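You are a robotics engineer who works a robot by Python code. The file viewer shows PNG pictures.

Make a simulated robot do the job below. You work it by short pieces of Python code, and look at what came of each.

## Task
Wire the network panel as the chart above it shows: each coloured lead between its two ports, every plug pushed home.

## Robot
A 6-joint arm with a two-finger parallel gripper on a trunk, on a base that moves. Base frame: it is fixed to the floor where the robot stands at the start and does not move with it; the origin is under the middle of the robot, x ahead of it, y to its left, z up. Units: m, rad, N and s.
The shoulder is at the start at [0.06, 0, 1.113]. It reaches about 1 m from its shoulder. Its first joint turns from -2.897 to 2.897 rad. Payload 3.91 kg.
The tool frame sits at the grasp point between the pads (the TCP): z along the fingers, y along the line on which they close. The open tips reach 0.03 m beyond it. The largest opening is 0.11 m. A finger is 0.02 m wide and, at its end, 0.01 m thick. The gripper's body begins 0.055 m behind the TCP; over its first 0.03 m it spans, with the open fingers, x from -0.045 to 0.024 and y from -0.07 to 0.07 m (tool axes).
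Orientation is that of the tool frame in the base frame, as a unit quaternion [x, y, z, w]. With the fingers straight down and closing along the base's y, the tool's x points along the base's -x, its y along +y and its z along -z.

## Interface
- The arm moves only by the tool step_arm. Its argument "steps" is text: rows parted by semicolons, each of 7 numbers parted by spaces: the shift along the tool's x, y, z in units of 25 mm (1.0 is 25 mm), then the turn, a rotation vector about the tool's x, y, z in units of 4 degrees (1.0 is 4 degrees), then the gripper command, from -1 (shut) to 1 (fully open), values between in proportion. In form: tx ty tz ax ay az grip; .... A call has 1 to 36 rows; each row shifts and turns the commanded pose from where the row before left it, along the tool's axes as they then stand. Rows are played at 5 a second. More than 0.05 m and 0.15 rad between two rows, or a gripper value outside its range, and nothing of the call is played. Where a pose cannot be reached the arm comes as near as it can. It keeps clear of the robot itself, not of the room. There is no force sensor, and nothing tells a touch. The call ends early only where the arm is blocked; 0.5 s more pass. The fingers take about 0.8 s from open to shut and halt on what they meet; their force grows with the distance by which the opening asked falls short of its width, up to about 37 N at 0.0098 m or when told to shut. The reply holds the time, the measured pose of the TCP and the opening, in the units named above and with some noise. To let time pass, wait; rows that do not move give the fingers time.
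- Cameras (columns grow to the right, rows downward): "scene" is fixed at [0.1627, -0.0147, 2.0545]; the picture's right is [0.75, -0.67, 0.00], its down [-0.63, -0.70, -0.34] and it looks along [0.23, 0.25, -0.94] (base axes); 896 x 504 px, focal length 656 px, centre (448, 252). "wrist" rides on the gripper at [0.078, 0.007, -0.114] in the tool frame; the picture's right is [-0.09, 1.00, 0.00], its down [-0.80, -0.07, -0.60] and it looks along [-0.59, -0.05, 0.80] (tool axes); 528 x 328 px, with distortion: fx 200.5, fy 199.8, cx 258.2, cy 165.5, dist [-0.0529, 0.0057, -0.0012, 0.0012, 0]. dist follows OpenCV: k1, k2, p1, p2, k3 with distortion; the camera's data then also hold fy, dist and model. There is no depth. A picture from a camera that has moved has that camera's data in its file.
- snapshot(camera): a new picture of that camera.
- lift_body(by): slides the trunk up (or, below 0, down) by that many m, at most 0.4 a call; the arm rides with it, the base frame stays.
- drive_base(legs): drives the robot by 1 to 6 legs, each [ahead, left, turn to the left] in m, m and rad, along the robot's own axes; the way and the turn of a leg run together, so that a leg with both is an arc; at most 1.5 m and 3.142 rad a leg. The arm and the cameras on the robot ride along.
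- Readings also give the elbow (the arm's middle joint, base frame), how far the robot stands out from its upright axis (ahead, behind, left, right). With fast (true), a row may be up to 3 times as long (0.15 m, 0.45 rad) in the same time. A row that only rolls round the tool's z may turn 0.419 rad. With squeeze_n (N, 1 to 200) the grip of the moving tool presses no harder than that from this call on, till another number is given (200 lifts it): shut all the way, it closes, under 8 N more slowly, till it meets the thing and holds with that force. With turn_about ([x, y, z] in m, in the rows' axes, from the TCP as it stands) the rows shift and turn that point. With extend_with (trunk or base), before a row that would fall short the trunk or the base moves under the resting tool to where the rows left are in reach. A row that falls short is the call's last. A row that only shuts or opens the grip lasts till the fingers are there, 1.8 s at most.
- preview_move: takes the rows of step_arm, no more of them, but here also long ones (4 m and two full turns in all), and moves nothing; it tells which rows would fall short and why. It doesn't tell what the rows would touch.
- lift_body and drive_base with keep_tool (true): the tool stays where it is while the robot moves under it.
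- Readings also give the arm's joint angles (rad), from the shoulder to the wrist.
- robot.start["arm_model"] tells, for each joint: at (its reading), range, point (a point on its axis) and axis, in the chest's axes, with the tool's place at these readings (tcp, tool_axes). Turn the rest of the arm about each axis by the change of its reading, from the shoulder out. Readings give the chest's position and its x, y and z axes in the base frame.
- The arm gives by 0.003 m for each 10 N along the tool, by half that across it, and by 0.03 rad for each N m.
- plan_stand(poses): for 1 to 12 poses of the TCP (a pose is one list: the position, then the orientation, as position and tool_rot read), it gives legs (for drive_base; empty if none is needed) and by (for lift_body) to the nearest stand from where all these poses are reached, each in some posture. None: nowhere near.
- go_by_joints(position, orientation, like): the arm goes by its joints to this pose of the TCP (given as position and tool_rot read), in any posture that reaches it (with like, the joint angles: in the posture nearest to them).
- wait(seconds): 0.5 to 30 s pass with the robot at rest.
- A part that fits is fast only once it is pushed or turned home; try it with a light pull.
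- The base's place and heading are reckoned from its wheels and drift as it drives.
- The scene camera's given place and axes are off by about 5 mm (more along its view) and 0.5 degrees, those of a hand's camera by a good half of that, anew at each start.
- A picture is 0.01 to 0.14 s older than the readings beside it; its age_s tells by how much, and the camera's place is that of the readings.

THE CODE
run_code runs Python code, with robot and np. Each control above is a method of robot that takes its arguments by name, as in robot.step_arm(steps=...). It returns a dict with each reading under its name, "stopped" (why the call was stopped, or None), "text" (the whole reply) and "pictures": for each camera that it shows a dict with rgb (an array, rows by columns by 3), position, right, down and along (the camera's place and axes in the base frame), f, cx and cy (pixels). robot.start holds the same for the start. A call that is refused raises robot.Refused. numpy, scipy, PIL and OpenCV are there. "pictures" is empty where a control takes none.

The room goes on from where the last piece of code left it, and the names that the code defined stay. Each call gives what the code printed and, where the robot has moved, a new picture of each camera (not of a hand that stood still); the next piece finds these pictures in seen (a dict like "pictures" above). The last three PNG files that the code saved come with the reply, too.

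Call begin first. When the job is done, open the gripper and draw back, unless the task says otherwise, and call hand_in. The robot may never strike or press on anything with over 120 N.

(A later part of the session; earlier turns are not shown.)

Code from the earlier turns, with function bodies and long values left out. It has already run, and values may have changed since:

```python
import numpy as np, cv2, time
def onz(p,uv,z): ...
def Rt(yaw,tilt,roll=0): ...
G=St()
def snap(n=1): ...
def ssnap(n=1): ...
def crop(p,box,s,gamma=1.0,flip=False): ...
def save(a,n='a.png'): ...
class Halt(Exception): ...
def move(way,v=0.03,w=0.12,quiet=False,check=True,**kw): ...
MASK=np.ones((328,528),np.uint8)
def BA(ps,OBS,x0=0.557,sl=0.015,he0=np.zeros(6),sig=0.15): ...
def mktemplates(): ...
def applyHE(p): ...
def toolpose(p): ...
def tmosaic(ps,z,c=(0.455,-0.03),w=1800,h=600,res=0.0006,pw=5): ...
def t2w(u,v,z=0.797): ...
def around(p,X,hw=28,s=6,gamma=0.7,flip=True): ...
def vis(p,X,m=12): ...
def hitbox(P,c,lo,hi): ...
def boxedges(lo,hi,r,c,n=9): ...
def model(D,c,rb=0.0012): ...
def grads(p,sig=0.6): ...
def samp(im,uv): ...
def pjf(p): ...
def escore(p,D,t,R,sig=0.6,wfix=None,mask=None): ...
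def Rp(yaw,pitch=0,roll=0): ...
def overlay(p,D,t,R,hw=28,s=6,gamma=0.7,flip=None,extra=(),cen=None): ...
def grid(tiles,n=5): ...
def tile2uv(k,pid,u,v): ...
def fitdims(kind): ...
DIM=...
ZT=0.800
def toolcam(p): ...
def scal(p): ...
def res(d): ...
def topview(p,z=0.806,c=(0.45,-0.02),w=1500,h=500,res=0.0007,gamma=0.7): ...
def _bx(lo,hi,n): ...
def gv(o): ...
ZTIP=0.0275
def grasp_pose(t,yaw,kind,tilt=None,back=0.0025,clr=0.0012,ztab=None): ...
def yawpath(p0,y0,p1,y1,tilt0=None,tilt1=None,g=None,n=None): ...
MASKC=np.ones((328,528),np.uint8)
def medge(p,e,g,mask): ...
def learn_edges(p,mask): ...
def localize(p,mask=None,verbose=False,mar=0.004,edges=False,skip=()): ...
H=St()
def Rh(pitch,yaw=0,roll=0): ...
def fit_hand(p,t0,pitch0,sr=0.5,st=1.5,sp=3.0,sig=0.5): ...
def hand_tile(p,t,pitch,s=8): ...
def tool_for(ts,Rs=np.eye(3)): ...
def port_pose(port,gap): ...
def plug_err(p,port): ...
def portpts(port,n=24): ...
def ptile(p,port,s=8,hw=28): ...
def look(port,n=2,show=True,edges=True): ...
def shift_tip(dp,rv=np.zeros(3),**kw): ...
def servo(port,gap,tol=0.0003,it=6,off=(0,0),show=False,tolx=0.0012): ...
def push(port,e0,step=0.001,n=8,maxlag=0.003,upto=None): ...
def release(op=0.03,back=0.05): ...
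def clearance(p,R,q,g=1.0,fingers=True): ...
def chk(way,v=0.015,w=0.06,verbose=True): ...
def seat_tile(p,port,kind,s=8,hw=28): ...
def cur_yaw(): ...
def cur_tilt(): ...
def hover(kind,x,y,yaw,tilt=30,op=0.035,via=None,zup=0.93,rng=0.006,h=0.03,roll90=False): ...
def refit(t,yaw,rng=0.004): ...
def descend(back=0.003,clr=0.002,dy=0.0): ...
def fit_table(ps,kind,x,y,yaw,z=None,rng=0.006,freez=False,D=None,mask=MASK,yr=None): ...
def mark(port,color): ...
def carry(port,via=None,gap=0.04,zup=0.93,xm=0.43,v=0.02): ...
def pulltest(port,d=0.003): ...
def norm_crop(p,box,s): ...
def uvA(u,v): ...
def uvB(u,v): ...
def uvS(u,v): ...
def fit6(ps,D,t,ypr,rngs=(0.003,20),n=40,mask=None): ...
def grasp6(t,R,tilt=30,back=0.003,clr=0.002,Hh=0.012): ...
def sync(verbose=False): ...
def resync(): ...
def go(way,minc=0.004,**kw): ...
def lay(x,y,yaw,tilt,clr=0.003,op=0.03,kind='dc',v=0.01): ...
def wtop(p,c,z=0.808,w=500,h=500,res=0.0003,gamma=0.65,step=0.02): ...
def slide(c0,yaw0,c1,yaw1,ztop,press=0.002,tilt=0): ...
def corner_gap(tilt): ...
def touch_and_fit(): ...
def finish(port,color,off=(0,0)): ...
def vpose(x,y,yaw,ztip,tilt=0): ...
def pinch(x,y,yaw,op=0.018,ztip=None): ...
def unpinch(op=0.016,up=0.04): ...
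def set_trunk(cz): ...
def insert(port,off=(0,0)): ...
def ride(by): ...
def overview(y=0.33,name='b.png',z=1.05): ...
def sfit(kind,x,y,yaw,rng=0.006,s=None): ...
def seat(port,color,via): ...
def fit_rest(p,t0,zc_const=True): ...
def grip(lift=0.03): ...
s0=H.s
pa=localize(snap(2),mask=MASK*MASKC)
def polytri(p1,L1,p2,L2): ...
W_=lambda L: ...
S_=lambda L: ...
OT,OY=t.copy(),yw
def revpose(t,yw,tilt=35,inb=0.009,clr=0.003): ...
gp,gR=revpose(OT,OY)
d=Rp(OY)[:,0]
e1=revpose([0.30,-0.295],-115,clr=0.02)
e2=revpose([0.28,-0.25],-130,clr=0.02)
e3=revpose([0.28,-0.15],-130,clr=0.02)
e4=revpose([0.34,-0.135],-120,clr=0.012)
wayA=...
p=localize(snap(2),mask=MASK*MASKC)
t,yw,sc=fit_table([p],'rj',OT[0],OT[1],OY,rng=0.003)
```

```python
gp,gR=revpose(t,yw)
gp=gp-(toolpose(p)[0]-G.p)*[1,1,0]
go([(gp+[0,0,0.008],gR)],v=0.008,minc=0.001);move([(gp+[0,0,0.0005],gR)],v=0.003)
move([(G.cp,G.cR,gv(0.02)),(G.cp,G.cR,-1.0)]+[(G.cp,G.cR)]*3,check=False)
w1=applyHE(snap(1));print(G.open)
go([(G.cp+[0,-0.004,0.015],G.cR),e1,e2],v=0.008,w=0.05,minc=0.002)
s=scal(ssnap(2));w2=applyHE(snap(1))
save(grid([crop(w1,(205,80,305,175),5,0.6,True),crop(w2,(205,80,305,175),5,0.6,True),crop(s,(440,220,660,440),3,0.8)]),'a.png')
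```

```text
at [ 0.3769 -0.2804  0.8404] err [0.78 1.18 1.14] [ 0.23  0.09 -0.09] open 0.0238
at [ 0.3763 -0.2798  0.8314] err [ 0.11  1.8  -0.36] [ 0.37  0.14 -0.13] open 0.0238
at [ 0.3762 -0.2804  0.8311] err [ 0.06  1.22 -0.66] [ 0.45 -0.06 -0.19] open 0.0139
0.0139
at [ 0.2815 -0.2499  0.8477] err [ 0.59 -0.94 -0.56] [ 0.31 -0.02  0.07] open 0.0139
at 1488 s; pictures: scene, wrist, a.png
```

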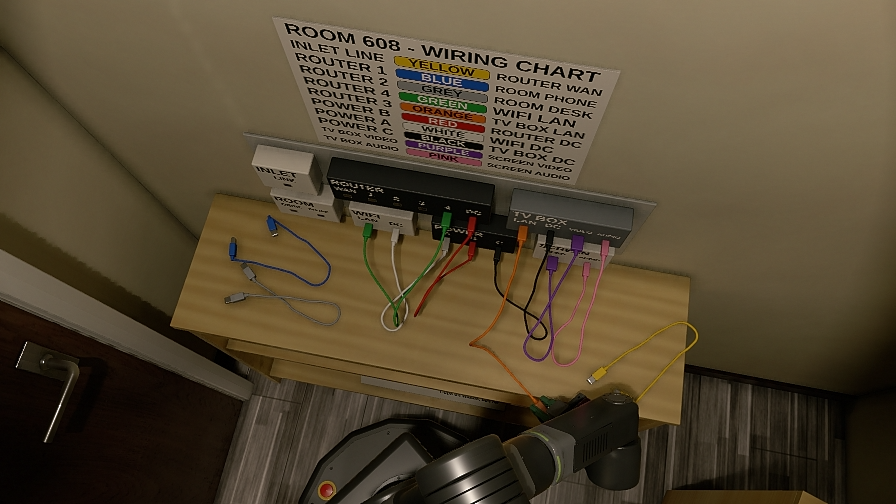

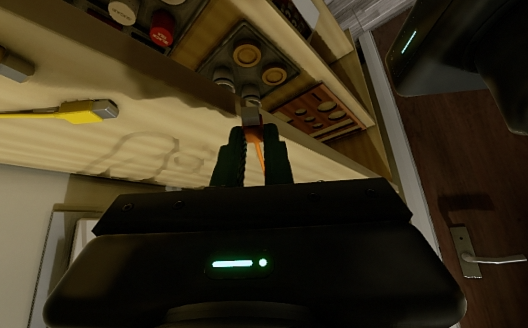

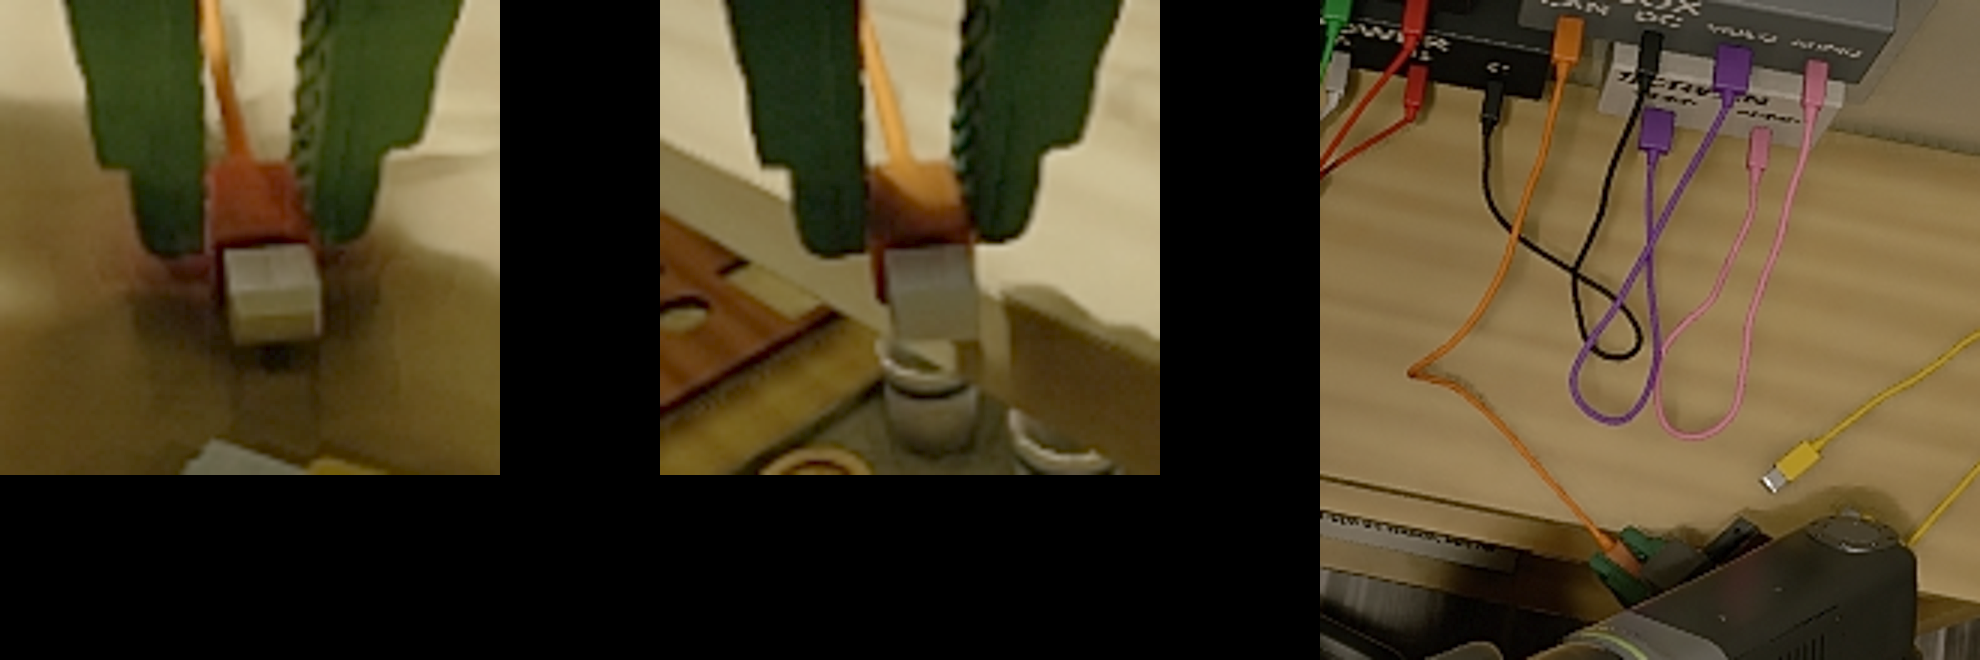

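```python
e4=revpose([0.35,-0.125],-122,clr=0.012)
go([e3,revpose([0.30,-0.12],-128,clr=0.02),e4],v=0.01,w=0.05,minc=0.002)
s=scal(ssnap(2));w2=applyHE(snap(1))
save(grid([crop(w2,(205,80,305,175),5,0.6,True),crop(s,(400,220,620,440),3,0.8)]),'a.png')
```

```text
at [ 0.3495 -0.1236  0.8406] err [-1.27  0.25  0.34] [ 0.05  0.08 -0.39] open 0.0139
at 1493 s; pictures: scene, wrist, a.png
```

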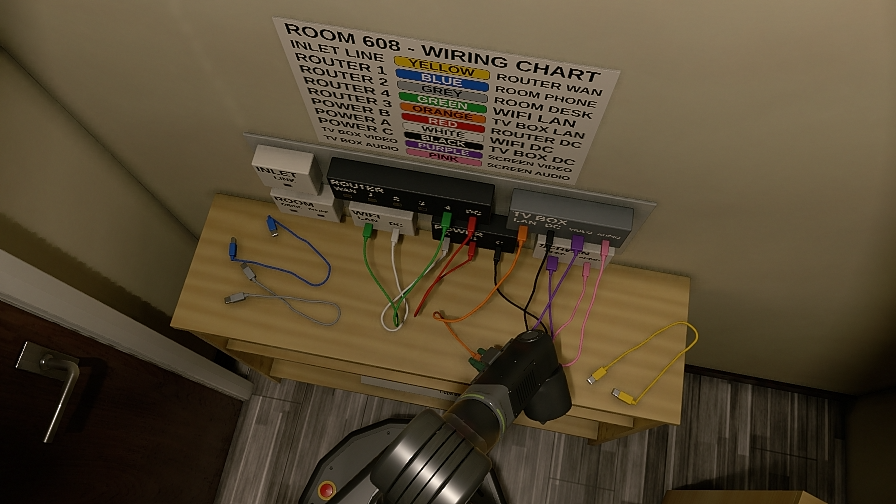

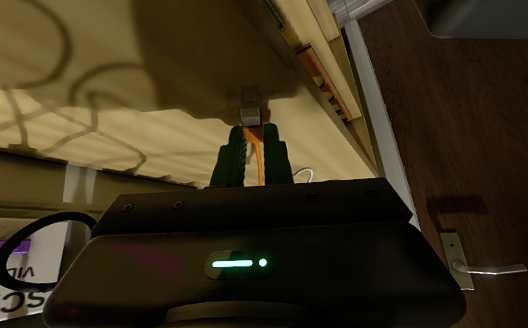

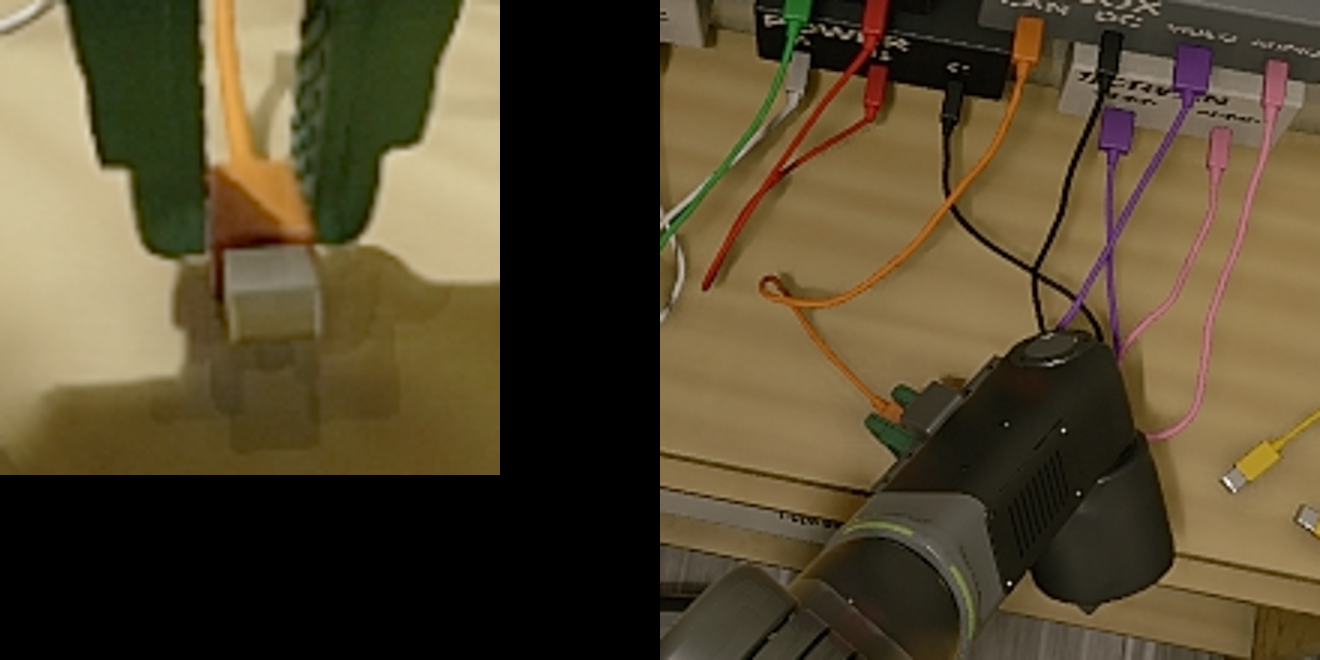

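```python
go([revpose([0.362,-0.13],-115,clr=0.008)],v=0.006,w=0.04,minc=0.001,quiet=True)
move([revpose([0.362,-0.13],-115,clr=0.0028)],v=0.003)
move([(G.cp,G.cR,gv(0.019)),(G.cp,G.cR),(G.cp,G.cR),(G.cp,G.cR),(G.cp,G.cR,gv(0.026)),(G.cp,G.cR),(G.cp,G.cR)],quiet=True,check=False)
w1=applyHE(snap(1))
go([(G.cp+[0,0,0.02],G.cR)],v=0.008,quiet=True,minc=0.001)
go([(np.array([0.30,-0.15,0.86]),Rt(50,32))],v=0.01,quiet=True)
s=scal(ssnap(2));w2=localize(snap(2),mask=MASK*MASKC)
save(grid([crop(w1,(205,80,305,175),5,0.6,True),crop(s,(400,220,620,440),3,0.8)]),'a.png')
```

```text
at [ 0.3618 -0.1285  0.8314] err [-0.82  0.25  0.34] [ 0.3  -0.17 -0.09] open 0.0139
at 1502 s; pictures: scene, wrist, a.png
```

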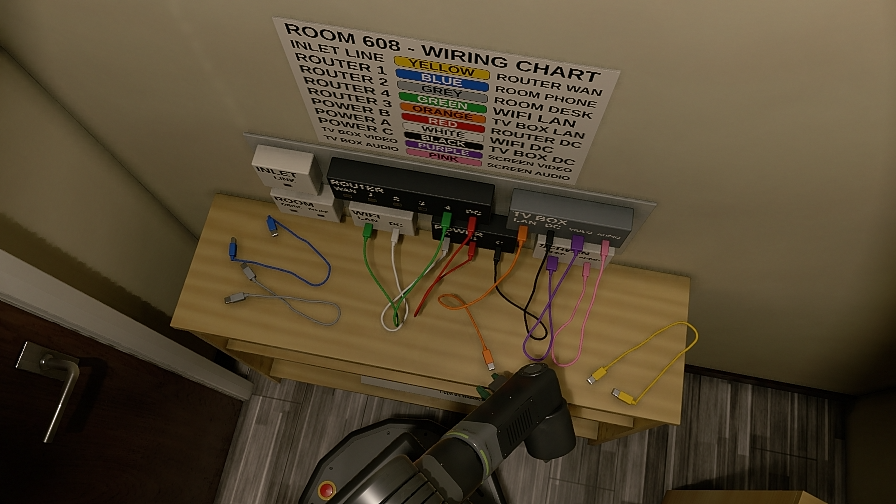

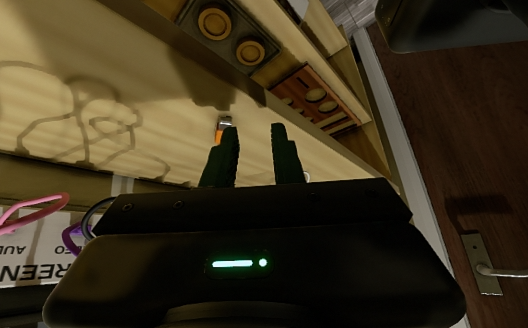

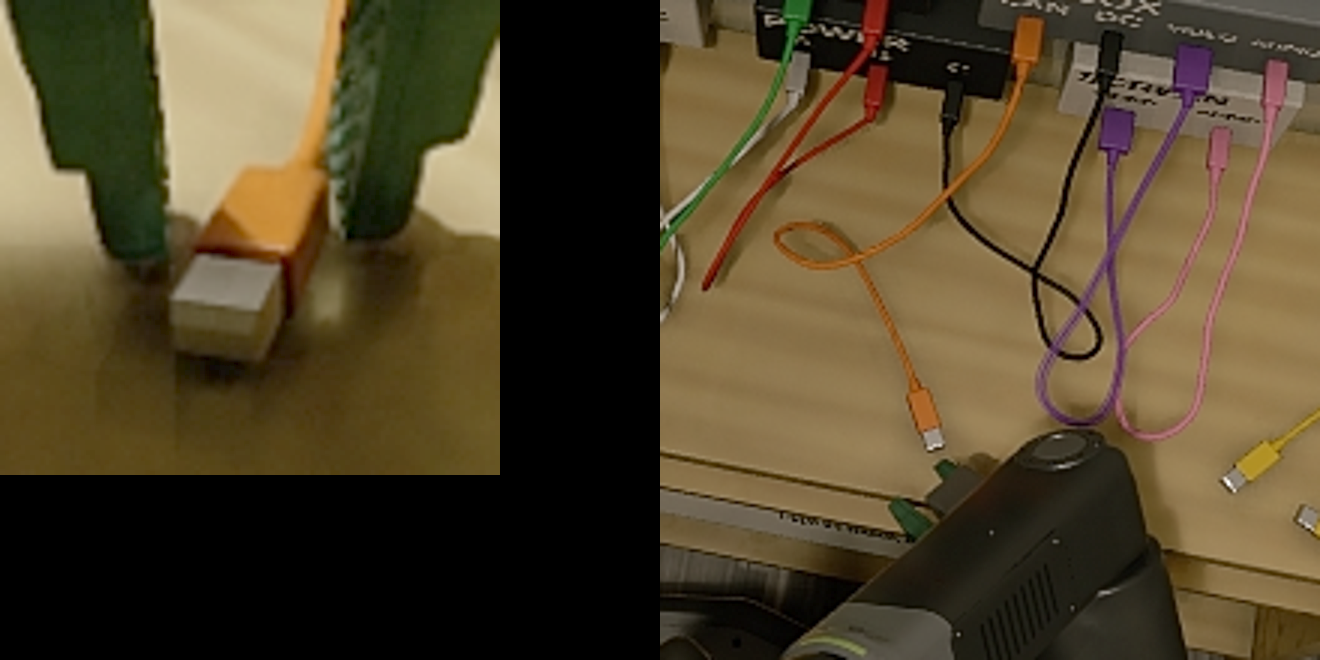

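```python
H.s=s
c=onz(s,(490,364),0.81);print(c)
t,yw,sc=fit_table([s],'rj',c[0],c[1],-150,rng=0.005);print(t,yw,sc)
OT,OY=t.copy(),yw
gp,gR=revpose(OT,OY,tilt=30);d=Rp(OY)[:,0]
wayA=[(gp+d*0.03+[0,0,0.03],gR,gv(0.026)),(gp+d*0.012+[0,0,0.022],gR)]
def rp(x,y,yw,clr=0.02,tilt=30): return revpose([x,y],yw,tilt=tilt,clr=clr)
chk(wayA+[(gp,gR)])
path=[rp(0.345,-0.11,-165),rp(0.34,-0.08,-185),rp(0.335,-0.05,-205),rp(0.335,-0.02,-225)]
chk([(gp,gR)]+path)
```

```text
[ 0.352  -0.1375  0.81  ]
[ 0.3553 -0.1361  0.806 ] -150.7374412122855 0.3022746217625126
clear 0.007 table 19 sv 0.076 qmin [-0.23  0.16  0.    2.04  0.67  0.62 -1.87] qmax [-0.02  0.27  0.    2.07  0.75  0.96 -1.45] 
clear 0.007 table 19 sv 0.003 qmin [-1.19  0.1   0.    2.04 -1.45  0.04 -1.87] qmax [-0.03  0.27  0.    2.5   0.75  0.94  2.11]
at 1502 s; pictures: none, as the robot has not moved
```

```python
set_trunk(0.80)
for TL in (15,20,25):
    gp,gR=revpose(OT,OY,tilt=TL)
    wayA=[(gp+d*0.03+[0,0,0.03],gR,gv(0.026)),(gp+d*0.012+[0,0,0.022],gR)]
    path=[rp(0.345,-0.11,-165,tilt=TL),rp(0.34,-0.08,-185,tilt=TL),rp(0.335,-0.05,-205,tilt=TL),rp(0.335,-0.02,-225,tilt=TL)]
    chk(wayA+[(gp,gR)]+path)
    
```

```text
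trunk 0.8033 [-0.016 -0.002  0.     1.892  0.585  1.262 -1.682]
clear 0.007 table 19 sv 0.095 qmin [-1.06 -0.05  0.    1.88 -0.28  0.91 -1.59] qmax [-0.06  0.09  0.    2.05  0.55  1.22  1.34] 
clear 0.007 table 19 sv 0.082 qmin [-1.12 -0.09  0.    1.9  -0.4   0.81 -1.59] qmax [-0.06  0.07  0.    2.11  0.56  1.22  1.47] 
clear 0.007 table 19 sv 0.069 qmin [-1.19 -0.13  0.    1.9  -0.51  0.71 -1.61] qmax [-0.04  0.05  0.    2.18  0.57  1.22  1.6 ]
at 1505 s; pictures: scene, wrist
```

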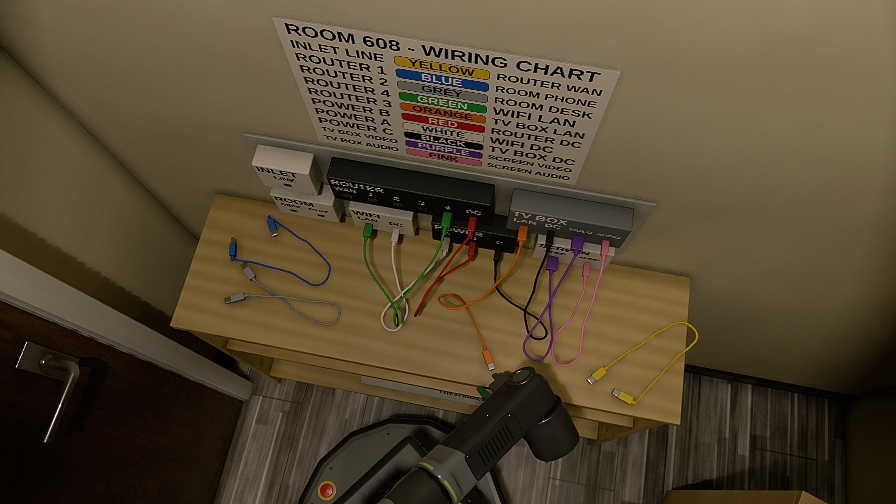

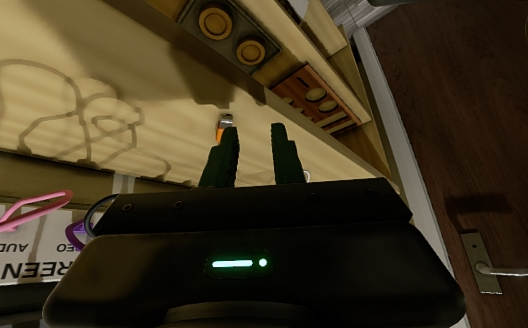

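```python
TL=22
gp,gR=revpose(OT,OY,tilt=TL,inb=0.006)
wayA=[(gp+d*0.03+[0,0,0.03],gR,gv(0.026)),(gp+d*0.012+[0,0,0.022],gR)]
go(wayA,v=0.012,w=0.06)
p=localize(snap(2),mask=MASK*MASKC)
t,yw,sc=fit_table([p],'rj',OT[0],OT[1],OY,rng=0.003);print(t,yw,sc, toolpose(p)[0]-G.p)
tl=[overlay(p,DIM['rj'],t,Rp(yw),40,6)]
assert sc>0.2
gp,gR=revpose(t,yw,tilt=TL,inb=0.006)
gp=gp-(toolpose(p)[0]-G.p)*[1,1,0]
go([(gp+[0,0,0.008],gR)],v=0.008,minc=0.001);move([(gp+[0,0,0.0005],gR)],v=0.003)
move([(G.cp,G.cR,gv(0.02)),(G.cp,G.cR,-1.0)]+[(G.cp,G.cR)]*3,check=False)
w1=applyHE(snap(1));print(G.open)
tl.append(crop(w1,(205,80,305,175),5,0.6,True))
save(grid(tl),'a.png')
```

```text
at [ 0.3483 -0.139   0.8543] err [-0.83  0.57  0.06] [ 0.01 -0.21 -0.06] open 0.0259
[ 0.3563 -0.1353  0.806 ] -150.97139921813806 0.24546330436527794 [0.0009 0.     0.0011]
at [ 0.3613 -0.1335  0.8412] err [ 1.55 -0.54  0.96] [-0.09 -0.31  0.05] open 0.0259
at [ 0.3591 -0.1339  0.833 ] err [-0.61 -0.93  0.26] [-0.07  0.25  0.21] open 0.0259
at [ 0.3593 -0.1338  0.8314] err [-0.41 -0.83 -1.34] [0.42 0.24 0.03] open 0.0138
0.0138
at 1512 s; pictures: scene, wrist, a.png
```

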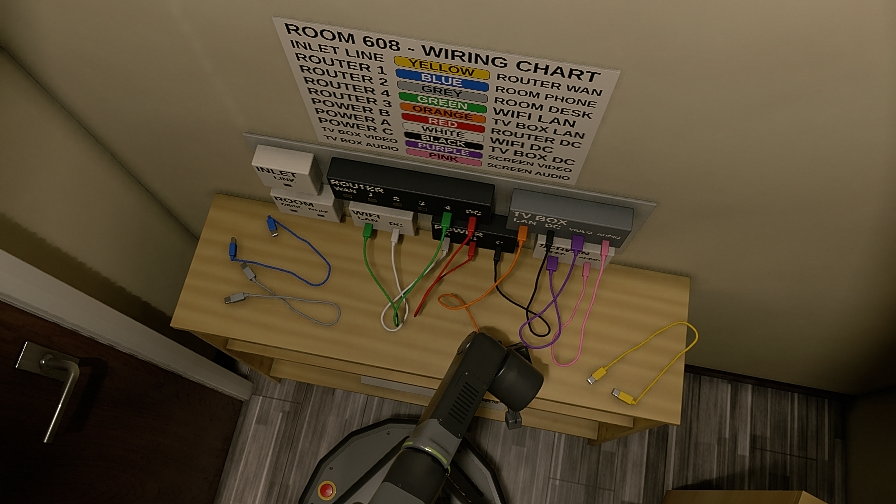

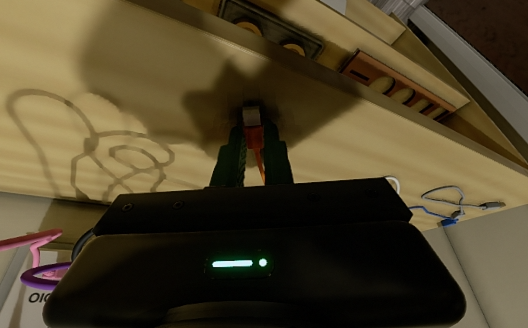

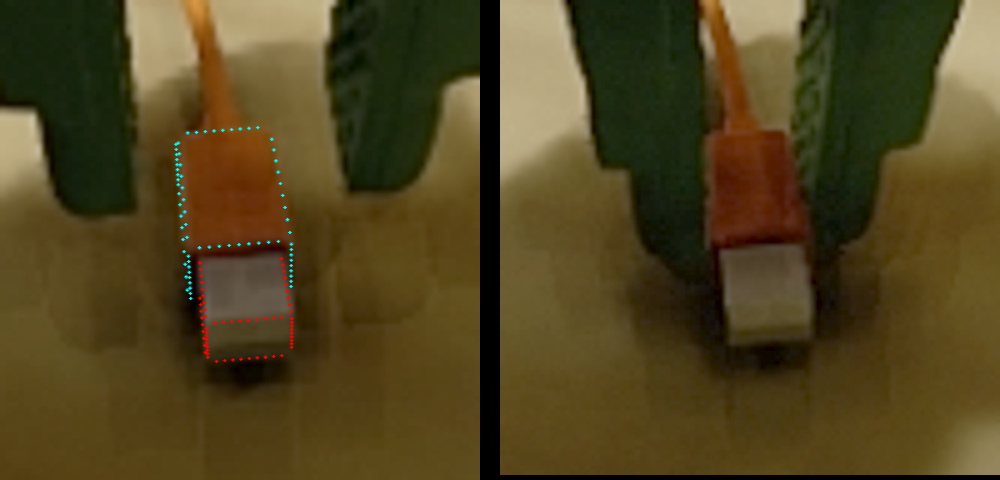

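```python
def rp(x,y,yw,clr=0.015): return revpose([x,y],yw,tilt=TL,clr=clr,inb=0.006)
tl=[]
go([(G.cp+[0,0,0.012],G.cR),rp(0.335,-0.11,-165),rp(0.325,-0.08,-185)],v=0.008,w=0.06,minc=0.002)
s=scal(ssnap(2));tl.append(crop(s,(380,220,580,400),4,0.8))
go([rp(0.325,-0.05,-205),rp(0.33,-0.02,-220)],v=0.008,w=0.06,minc=0.002)
s=scal(ssnap(2));tl.append(crop(s,(380,220,580,400),4,0.8))
save(grid(tl),'a.png')
```

```text
Traceback (most recent call last):
  File "code164", line 3, in <module>
    go([(G.cp+[0,0,0.012],G.cR),rp(0.335,-0.11,-165),rp(0.325,-0.08,-185)],v=0.008,w=0.06,minc=0.002)
    ~~^^^^^^^^^^^^^^^^^^^^^^^^^^^^^^^^^^^^^^^^^^^^^^^^^^^^^^^^^^^^^^^^^^^^^^^^^^^^^^^^^^^^^^^^^^^^^^^
  File "code51", line 15, in go
    try: move(way,**kw)
         ~~~~^^^^^^^^^^
  File "code9", line 9, in move
    if 'every row is in reach' not in pv: raise Halt('preview: '+pv)
                                          ^^^^^^^^^^^^^^^^^^^^^^^^^^
Halt: preview: would fall short: row 9, 10, 11, 12, 13 (row 9: the arm would meet the robot's body; short by 0.005 m and 0.052 rad; another posture of the arm reaches the last pose; with extend_with the robot looks for a place from which the rows are in reach)
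at 1512 s; pictures: scene, wrist
```

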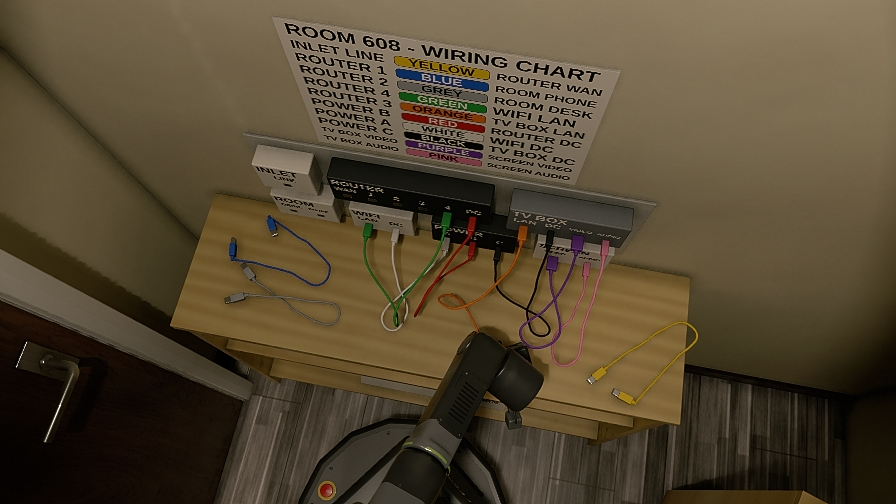

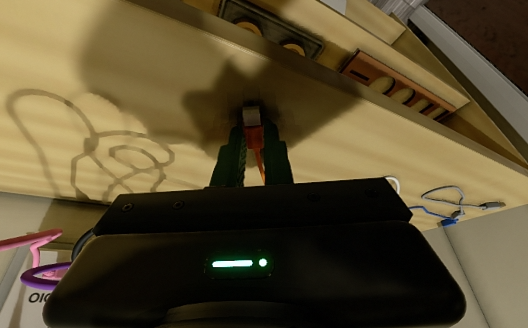

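```python
go([(G.cp+[0,0,0.02],G.cR)],v=0.008,minc=0.001,quiet=True)
set_trunk(0.87)
def rp(x,y,yw,clr=0.015,tilt=None): return revpose([x,y],yw,tilt=TL if tilt is None else tilt,clr=clr,inb=0.006)
w1=[rp(0.34,-0.11,-165,0.025,12),rp(0.335,-0.08,-185,0.025,10)]
w2=[rp(0.335,-0.05,-205,0.025,12),rp(0.335,-0.02,-220,0.018,22)]
chk(w1+w2)
tl=[]
go(w1,v=0.008,w=0.06,minc=0.002)
s=scal(ssnap(2));tl.append(crop(s,(380,220,580,400),4,0.8))
go(w2,v=0.008,w=0.06,minc=0.002)
s=scal(ssnap(2));tl.append(crop(s,(380,220,580,400),4,0.8))
save(grid(tl),'a.png')
```

```text
trunk 0.8668 [-0.349  0.133  0.     1.99   0.394  0.789 -1.045]
clear 0.022 table 19 sv 0.085 qmin [-1.14  0.07  0.    2.01 -0.55  0.72 -0.93] qmax [-0.39  0.12  0.    2.26  0.34  0.79  1.6 ] 
at [ 0.3445 -0.0818  0.8541] err [-1.52 -0.86  0.28] [-0.39 -0.12  0.  ] open 0.0138
at [ 0.3384 -0.0243  0.8474] err [-0.44 -1.07  0.16] [-0.   -0.19 -0.26] open 0.0138
at 1521 s; pictures: scene, wrist, a.png
```

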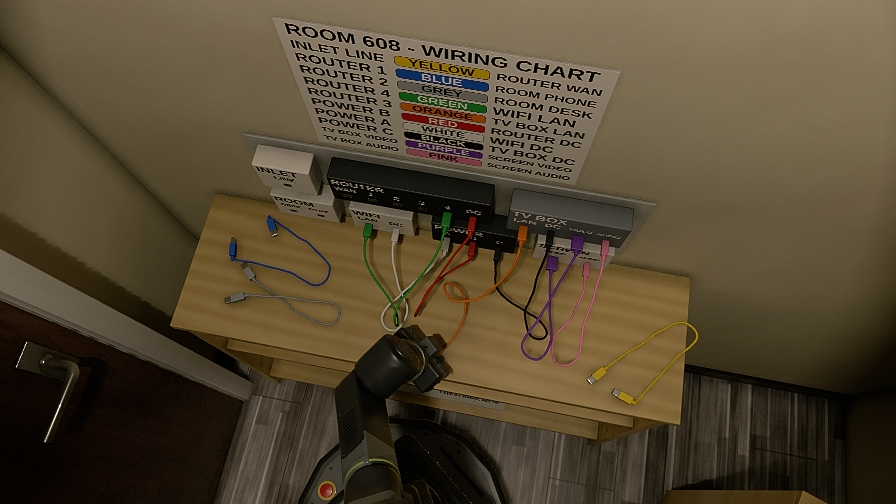

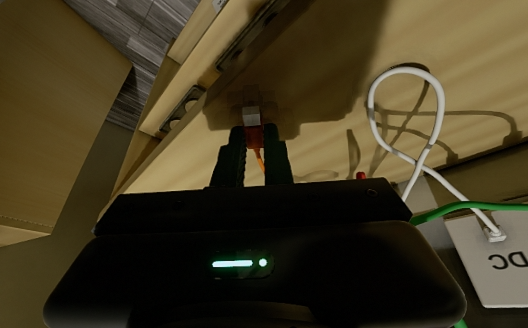

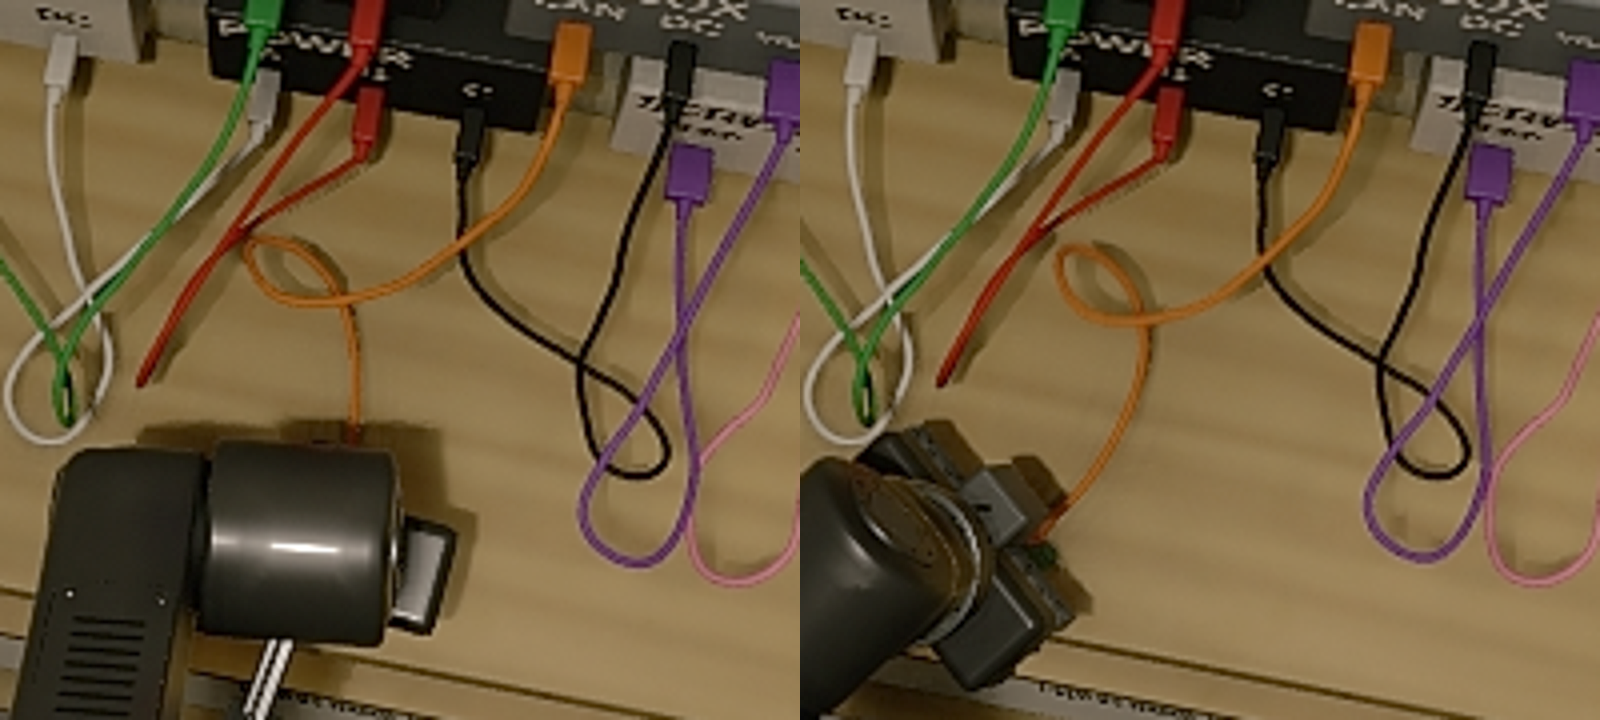

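```python
go([rp(0.333,0.005,-240,0.012)],v=0.006,w=0.05,minc=0.001,quiet=True)
move([rp(0.335,0.005,-240,0.0026)],v=0.003)
move([(G.cp,G.cR,gv(0.019)),(G.cp,G.cR),(G.cp,G.cR),(G.cp,G.cR),(G.cp,G.cR,gv(0.026)),(G.cp,G.cR),(G.cp,G.cR)],quiet=True,check=False)
w1=applyHE(snap(1))
go([(G.cp+[0,0,0.022],G.cR)],v=0.008,quiet=True,minc=0.001)
go([(np.array([0.305,0.03,0.87]),Rt(-55,15))],v=0.01,quiet=True)
s=scal(ssnap(2));w2=localize(snap(2),mask=MASK*MASKC)
save(grid([crop(w1,(205,80,305,175),5,0.6,True),crop(s,(380,220,580,400),4,0.8)]),'a.png')
```

```text
at [0.3378 0.0001 0.8327] err [ 0.32 -0.61  0.86] [-0.03  0.2   0.03] open 0.0138
at 1530 s; pictures: scene, wrist, a.png
```

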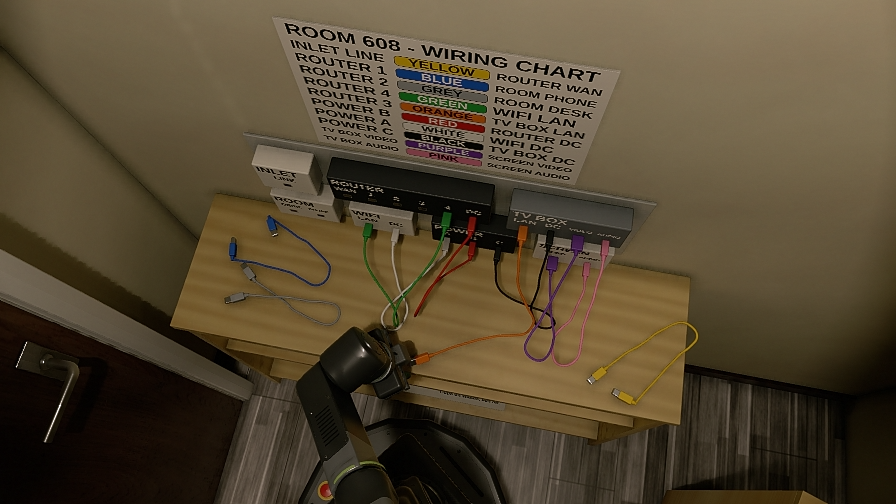

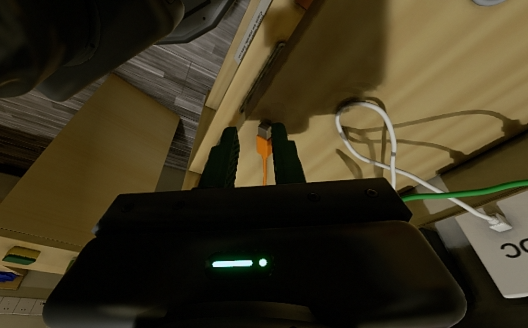

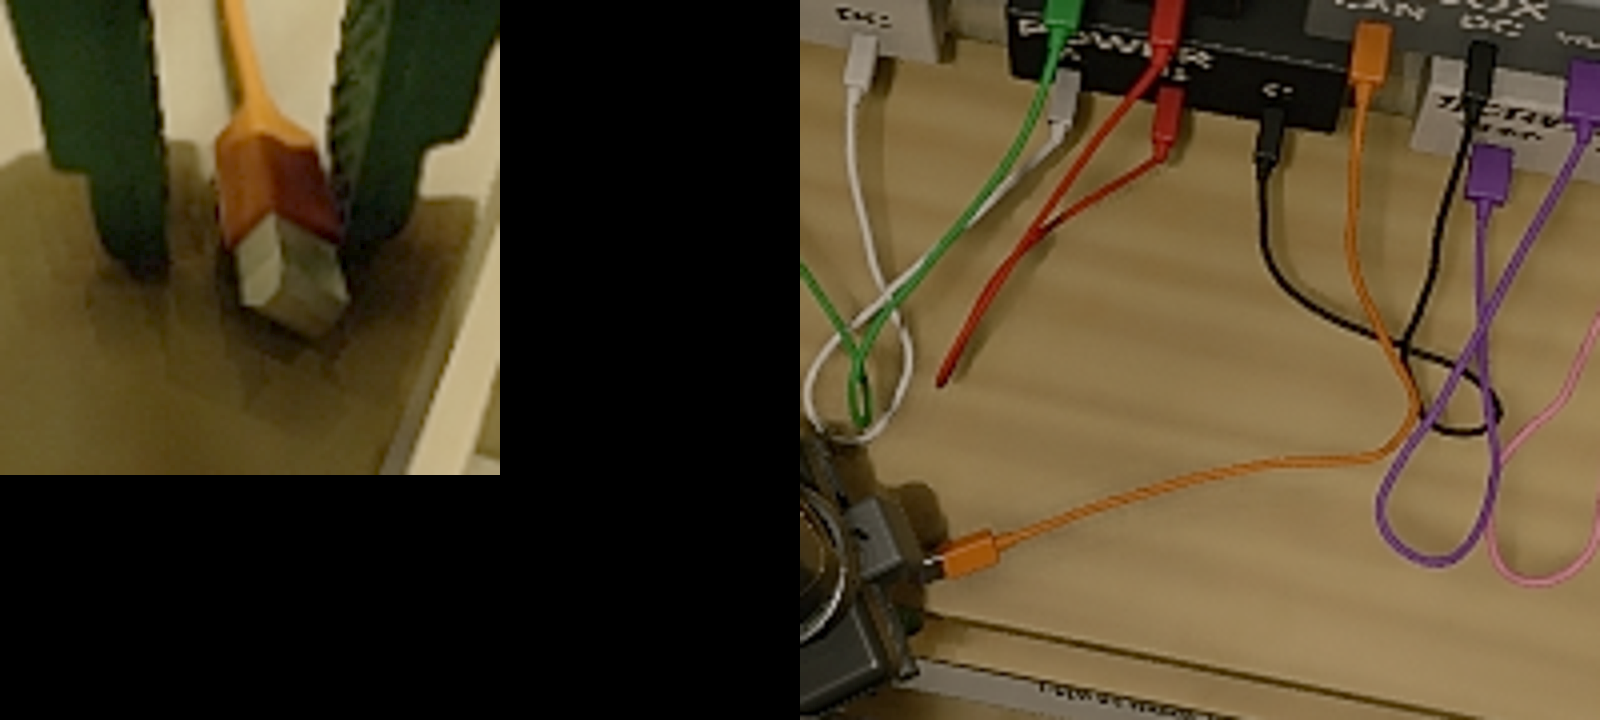

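```python
p0=G.cp.copy()
way=[(np.array([0.30,0.0,0.90]),Rt(-45,8)),(np.array([0.325,-0.03,0.92]),Rt(-20,5))]+yawpath(np.array([0.325,-0.03,0.92]),-20,np.array([0.325,-0.03,0.92]),20,5,5,n=6)
chk(way)
go(way[:2],v=0.012)
p=localize(snap(3),mask=MASK*MASKC)
c=onz(s,(418,361.5),0.81);print(c)
print(DIM['rj'])
Ds=list(DIM['rj']);
t,yw,sc=fit_table([p],'rj',c[0],c[1],120,rng=0.005);print(t,yw,sc)
save(grid([overlay(p,DIM['rj'],t,Rp(yw),40,8),wtop(p,(0.345,-0.015),z=0.812,w=600,h=600,res=0.00015,step=0.01)]),'a.png')
```

```text
clear 0.052 table 25 sv 0.109 qmin [-1.3  -0.07  0.    1.96 -0.27  1.03 -0.1 ] qmax [-0.89  0.01  0.    2.13  0.01  1.14  1.72] 
at [ 0.3256 -0.0285  0.918 ] err [ 0.62  1.51 -2.  ] [0.38 0.07 0.16] open 0.0258
[ 0.3309 -0.0014  0.81  ]
[0.026, 0.015, 0.012, 0.012, 0.0117, 0.008, 0]
[0.334  0.0035 0.806 ] 120.06236161560301 0.21939552004656326
at 1532 s; pictures: scene, wrist, a.png
```

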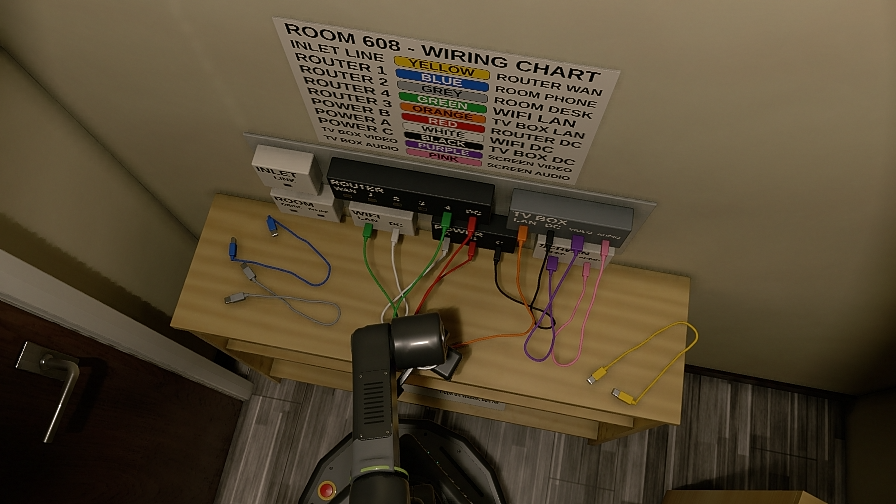

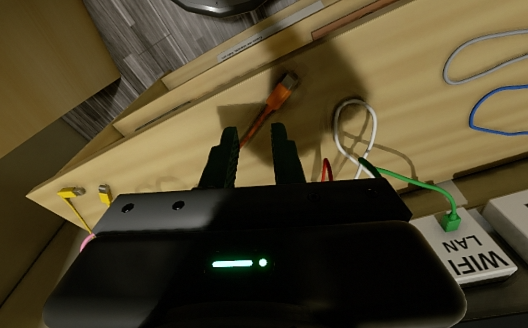

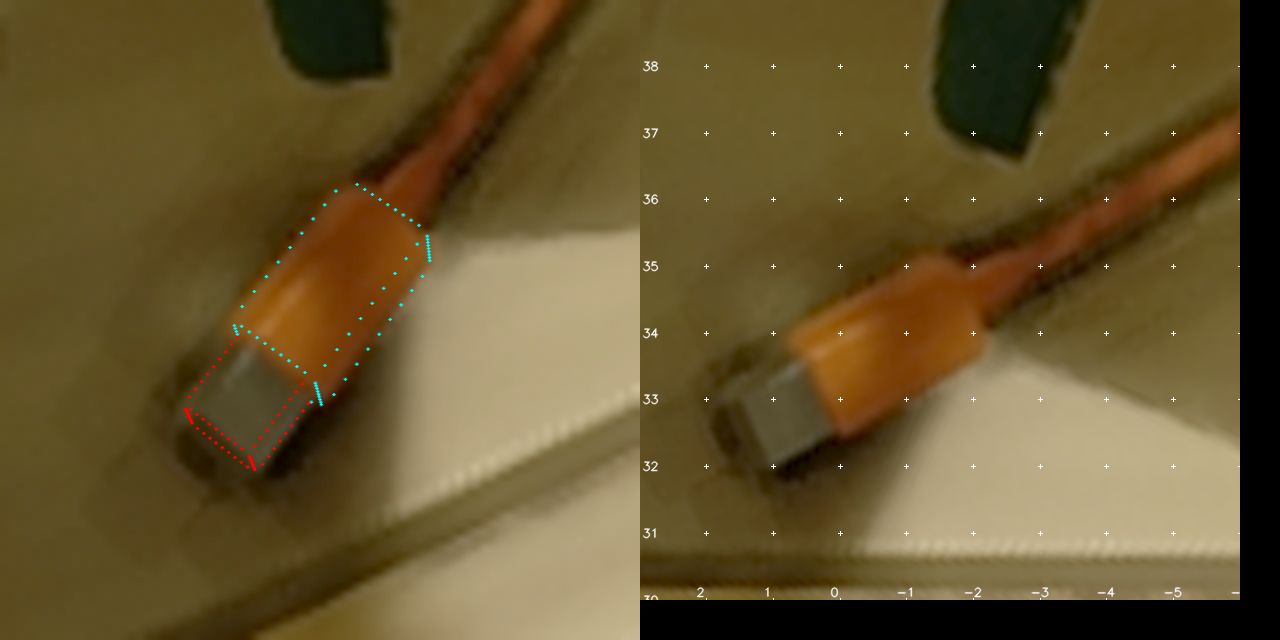

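```python
P_top=p
OT,OY=t.copy(),yw
gp,gR=grasp_pose(OT,OY,'rj',25,back=0.004,clr=0.003,ztab=ZT)
p0=G.cp.copy()
way=[(np.array([0.325,-0.03,1.0]),Rt(-20,5))]+yawpath(np.array([0.325,-0.03,1.0]),-20,np.array([0.335,-0.03,1.0]),OY,5,12,n=20)+[(gp+[0,0,0.04],gR)]
chk(way)
way=yawpath(p0,-20,np.array([0.31,-0.05,0.93]),50,5,3,n=10)+yawpath(np.array([0.31,-0.05,0.93]),50,np.array([0.325,-0.03,0.91]),OY,3,15,n=10)+[(gp+[0,0,0.04],gR)]
chk(way)
```

```text
clear 0.047 table 19 sv 0.118 qmin [-0.94 -0.13  0.    1.66 -0.06  1.19 -2.23] qmax [-0.65  0.26  0.    1.95  0.39  1.56  0.67] 
clear 0.047 table 19 sv 0.114 qmin [-0.94 -0.07  0.    1.81 -0.05  1.14 -2.23] qmax [-0.65  0.26  0.    1.97  0.39  1.32  0.63]
at 1532 s; pictures: none, as the robot has not moved
```

```python
try:
    go(way,v=0.02,w=0.12)
except Halt as e:
    print(e); print(G.cp,cur_yaw())
p=localize(snap(3),mask=MASK*MASKC)
t6,a6,sc=fit6([P_top,p],DIM['rj'],OT+[0,0,0.003],(OY,0,-30),rngs=(0.002,8));print(t6,a6,sc)
save(grid([overlay(q,DIM['rj'],t6,Rp(*a6),35,9) for q in (P_top,p)]),'a.png')
```

```text
at [ 0.3479 -0.0182  0.8715] err [ 1.52 -0.32 -0.65] [-0.14  0.34 -0.17] open 0.0258
[0.3322 0.0039 0.8101] [120.8736   0.558  -36.3833] 0.25056085411401646
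at 1543 s; pictures: scene, wrist, a.png
```

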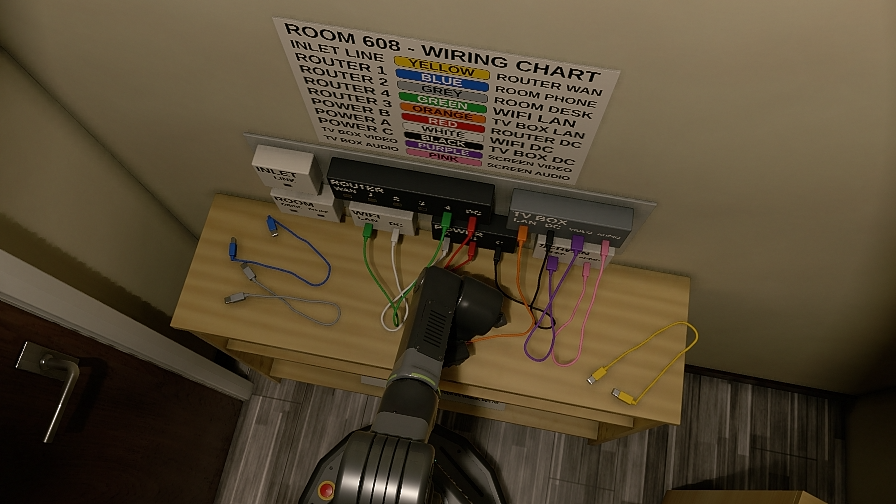

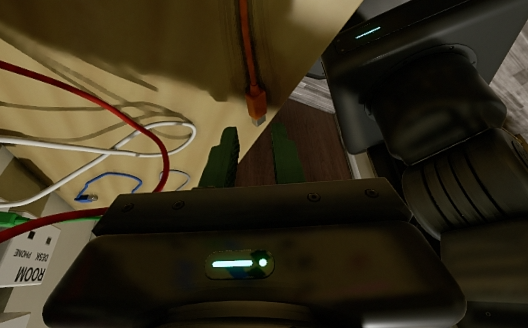

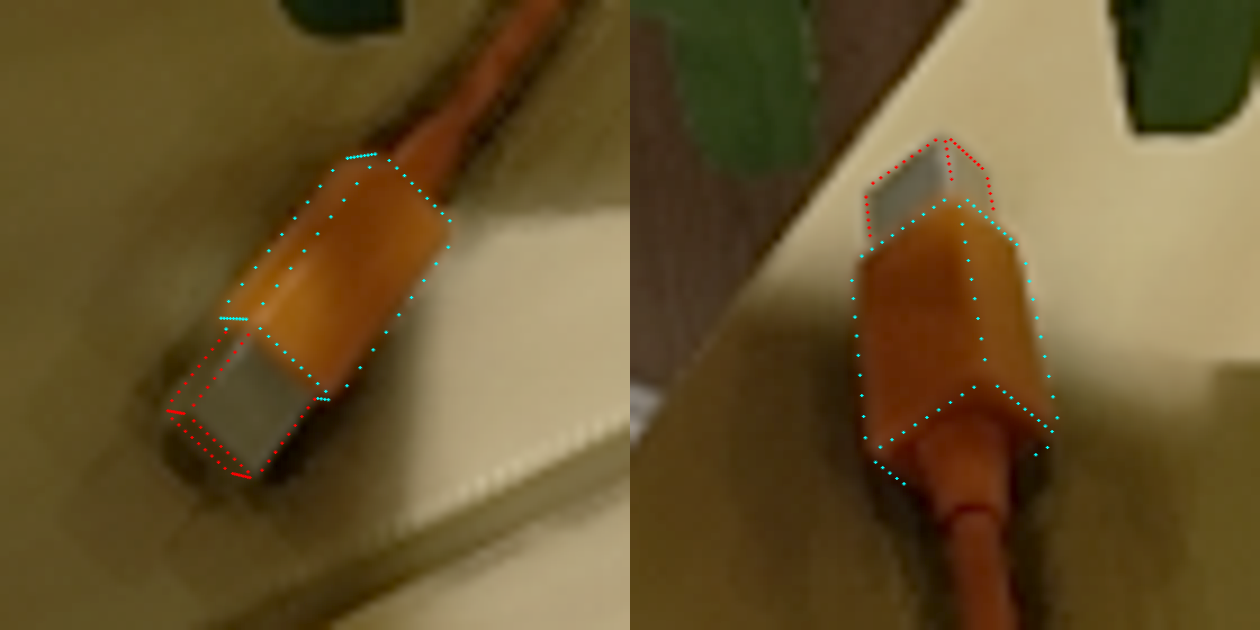

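```python
H.kind='rj';H.D=DIM['rj'];H.tilt=25
def rollpose(t,yaw,roll,tilt=25,back=0.004,h=0.0):
    R=Rt(yaw,tilt,roll);P=Rp(yaw,0,roll)
    c=t-P[:,0]*(back+0.02*np.cos(np.radians(tilt)))+P[:,2]*h
    return c-R@np.array([0.01,0,ZTIP]),R,P[:,2]
t6b=t6.copy();t6b[2]=0.8094
gp,gR,up=rollpose(t6b,a6[0],-24)
way=[(gp+up*0.025,gR,gv(0.021))]
chk(way+[(gp,gR)])
go(way,v=0.01,w=0.06)
go([(gp+up*0.012,gR)],v=0.005,minc=0.001)
p2=localize(snap(3),mask=MASK*MASKC)
t7,a7,sc=fit6([P_top,p,p2],DIM['rj'],t6,a6,rngs=(0.001,3));print(t7,a7,sc)
tp,tR=toolpose(p2);print('in tool',tR.T@(t7-tp),'nominal',gR.T@(t6b-gp-up*0.012), tp-G.p)
save(grid([overlay(q,DIM['rj'],t7,Rp(*a7),35,9) for q in (p,p2)]),'a.png')
```

```text
clear 0.004 table 25 sv 0.125 qmin [-0.63  0.16  0.    1.84  0.42  1.05 -2.79] qmax [-0.44  0.24  0.    1.99  0.7   1.28 -2.29] 
at [ 0.3254 -0.0287  0.8612] err [-0.58 -0.07  2.33] [-0.21 -0.29 -0.11] open 0.0209
at [ 0.3329 -0.0266  0.8473] err [ 2.38 -0.76  0.31] [ 0.21 -0.09  0.07] open 0.0209
[0.3315 0.0044 0.8096] [120.5948  -1.4381 -35.2477] 0.24658897073986874
in tool [-0.0047  0.0007  0.0493] nominal [-0.005  -0.      0.0477] [-0.0029  0.0008  0.0015]
at 1546 s; pictures: scene, wrist, a.png
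```

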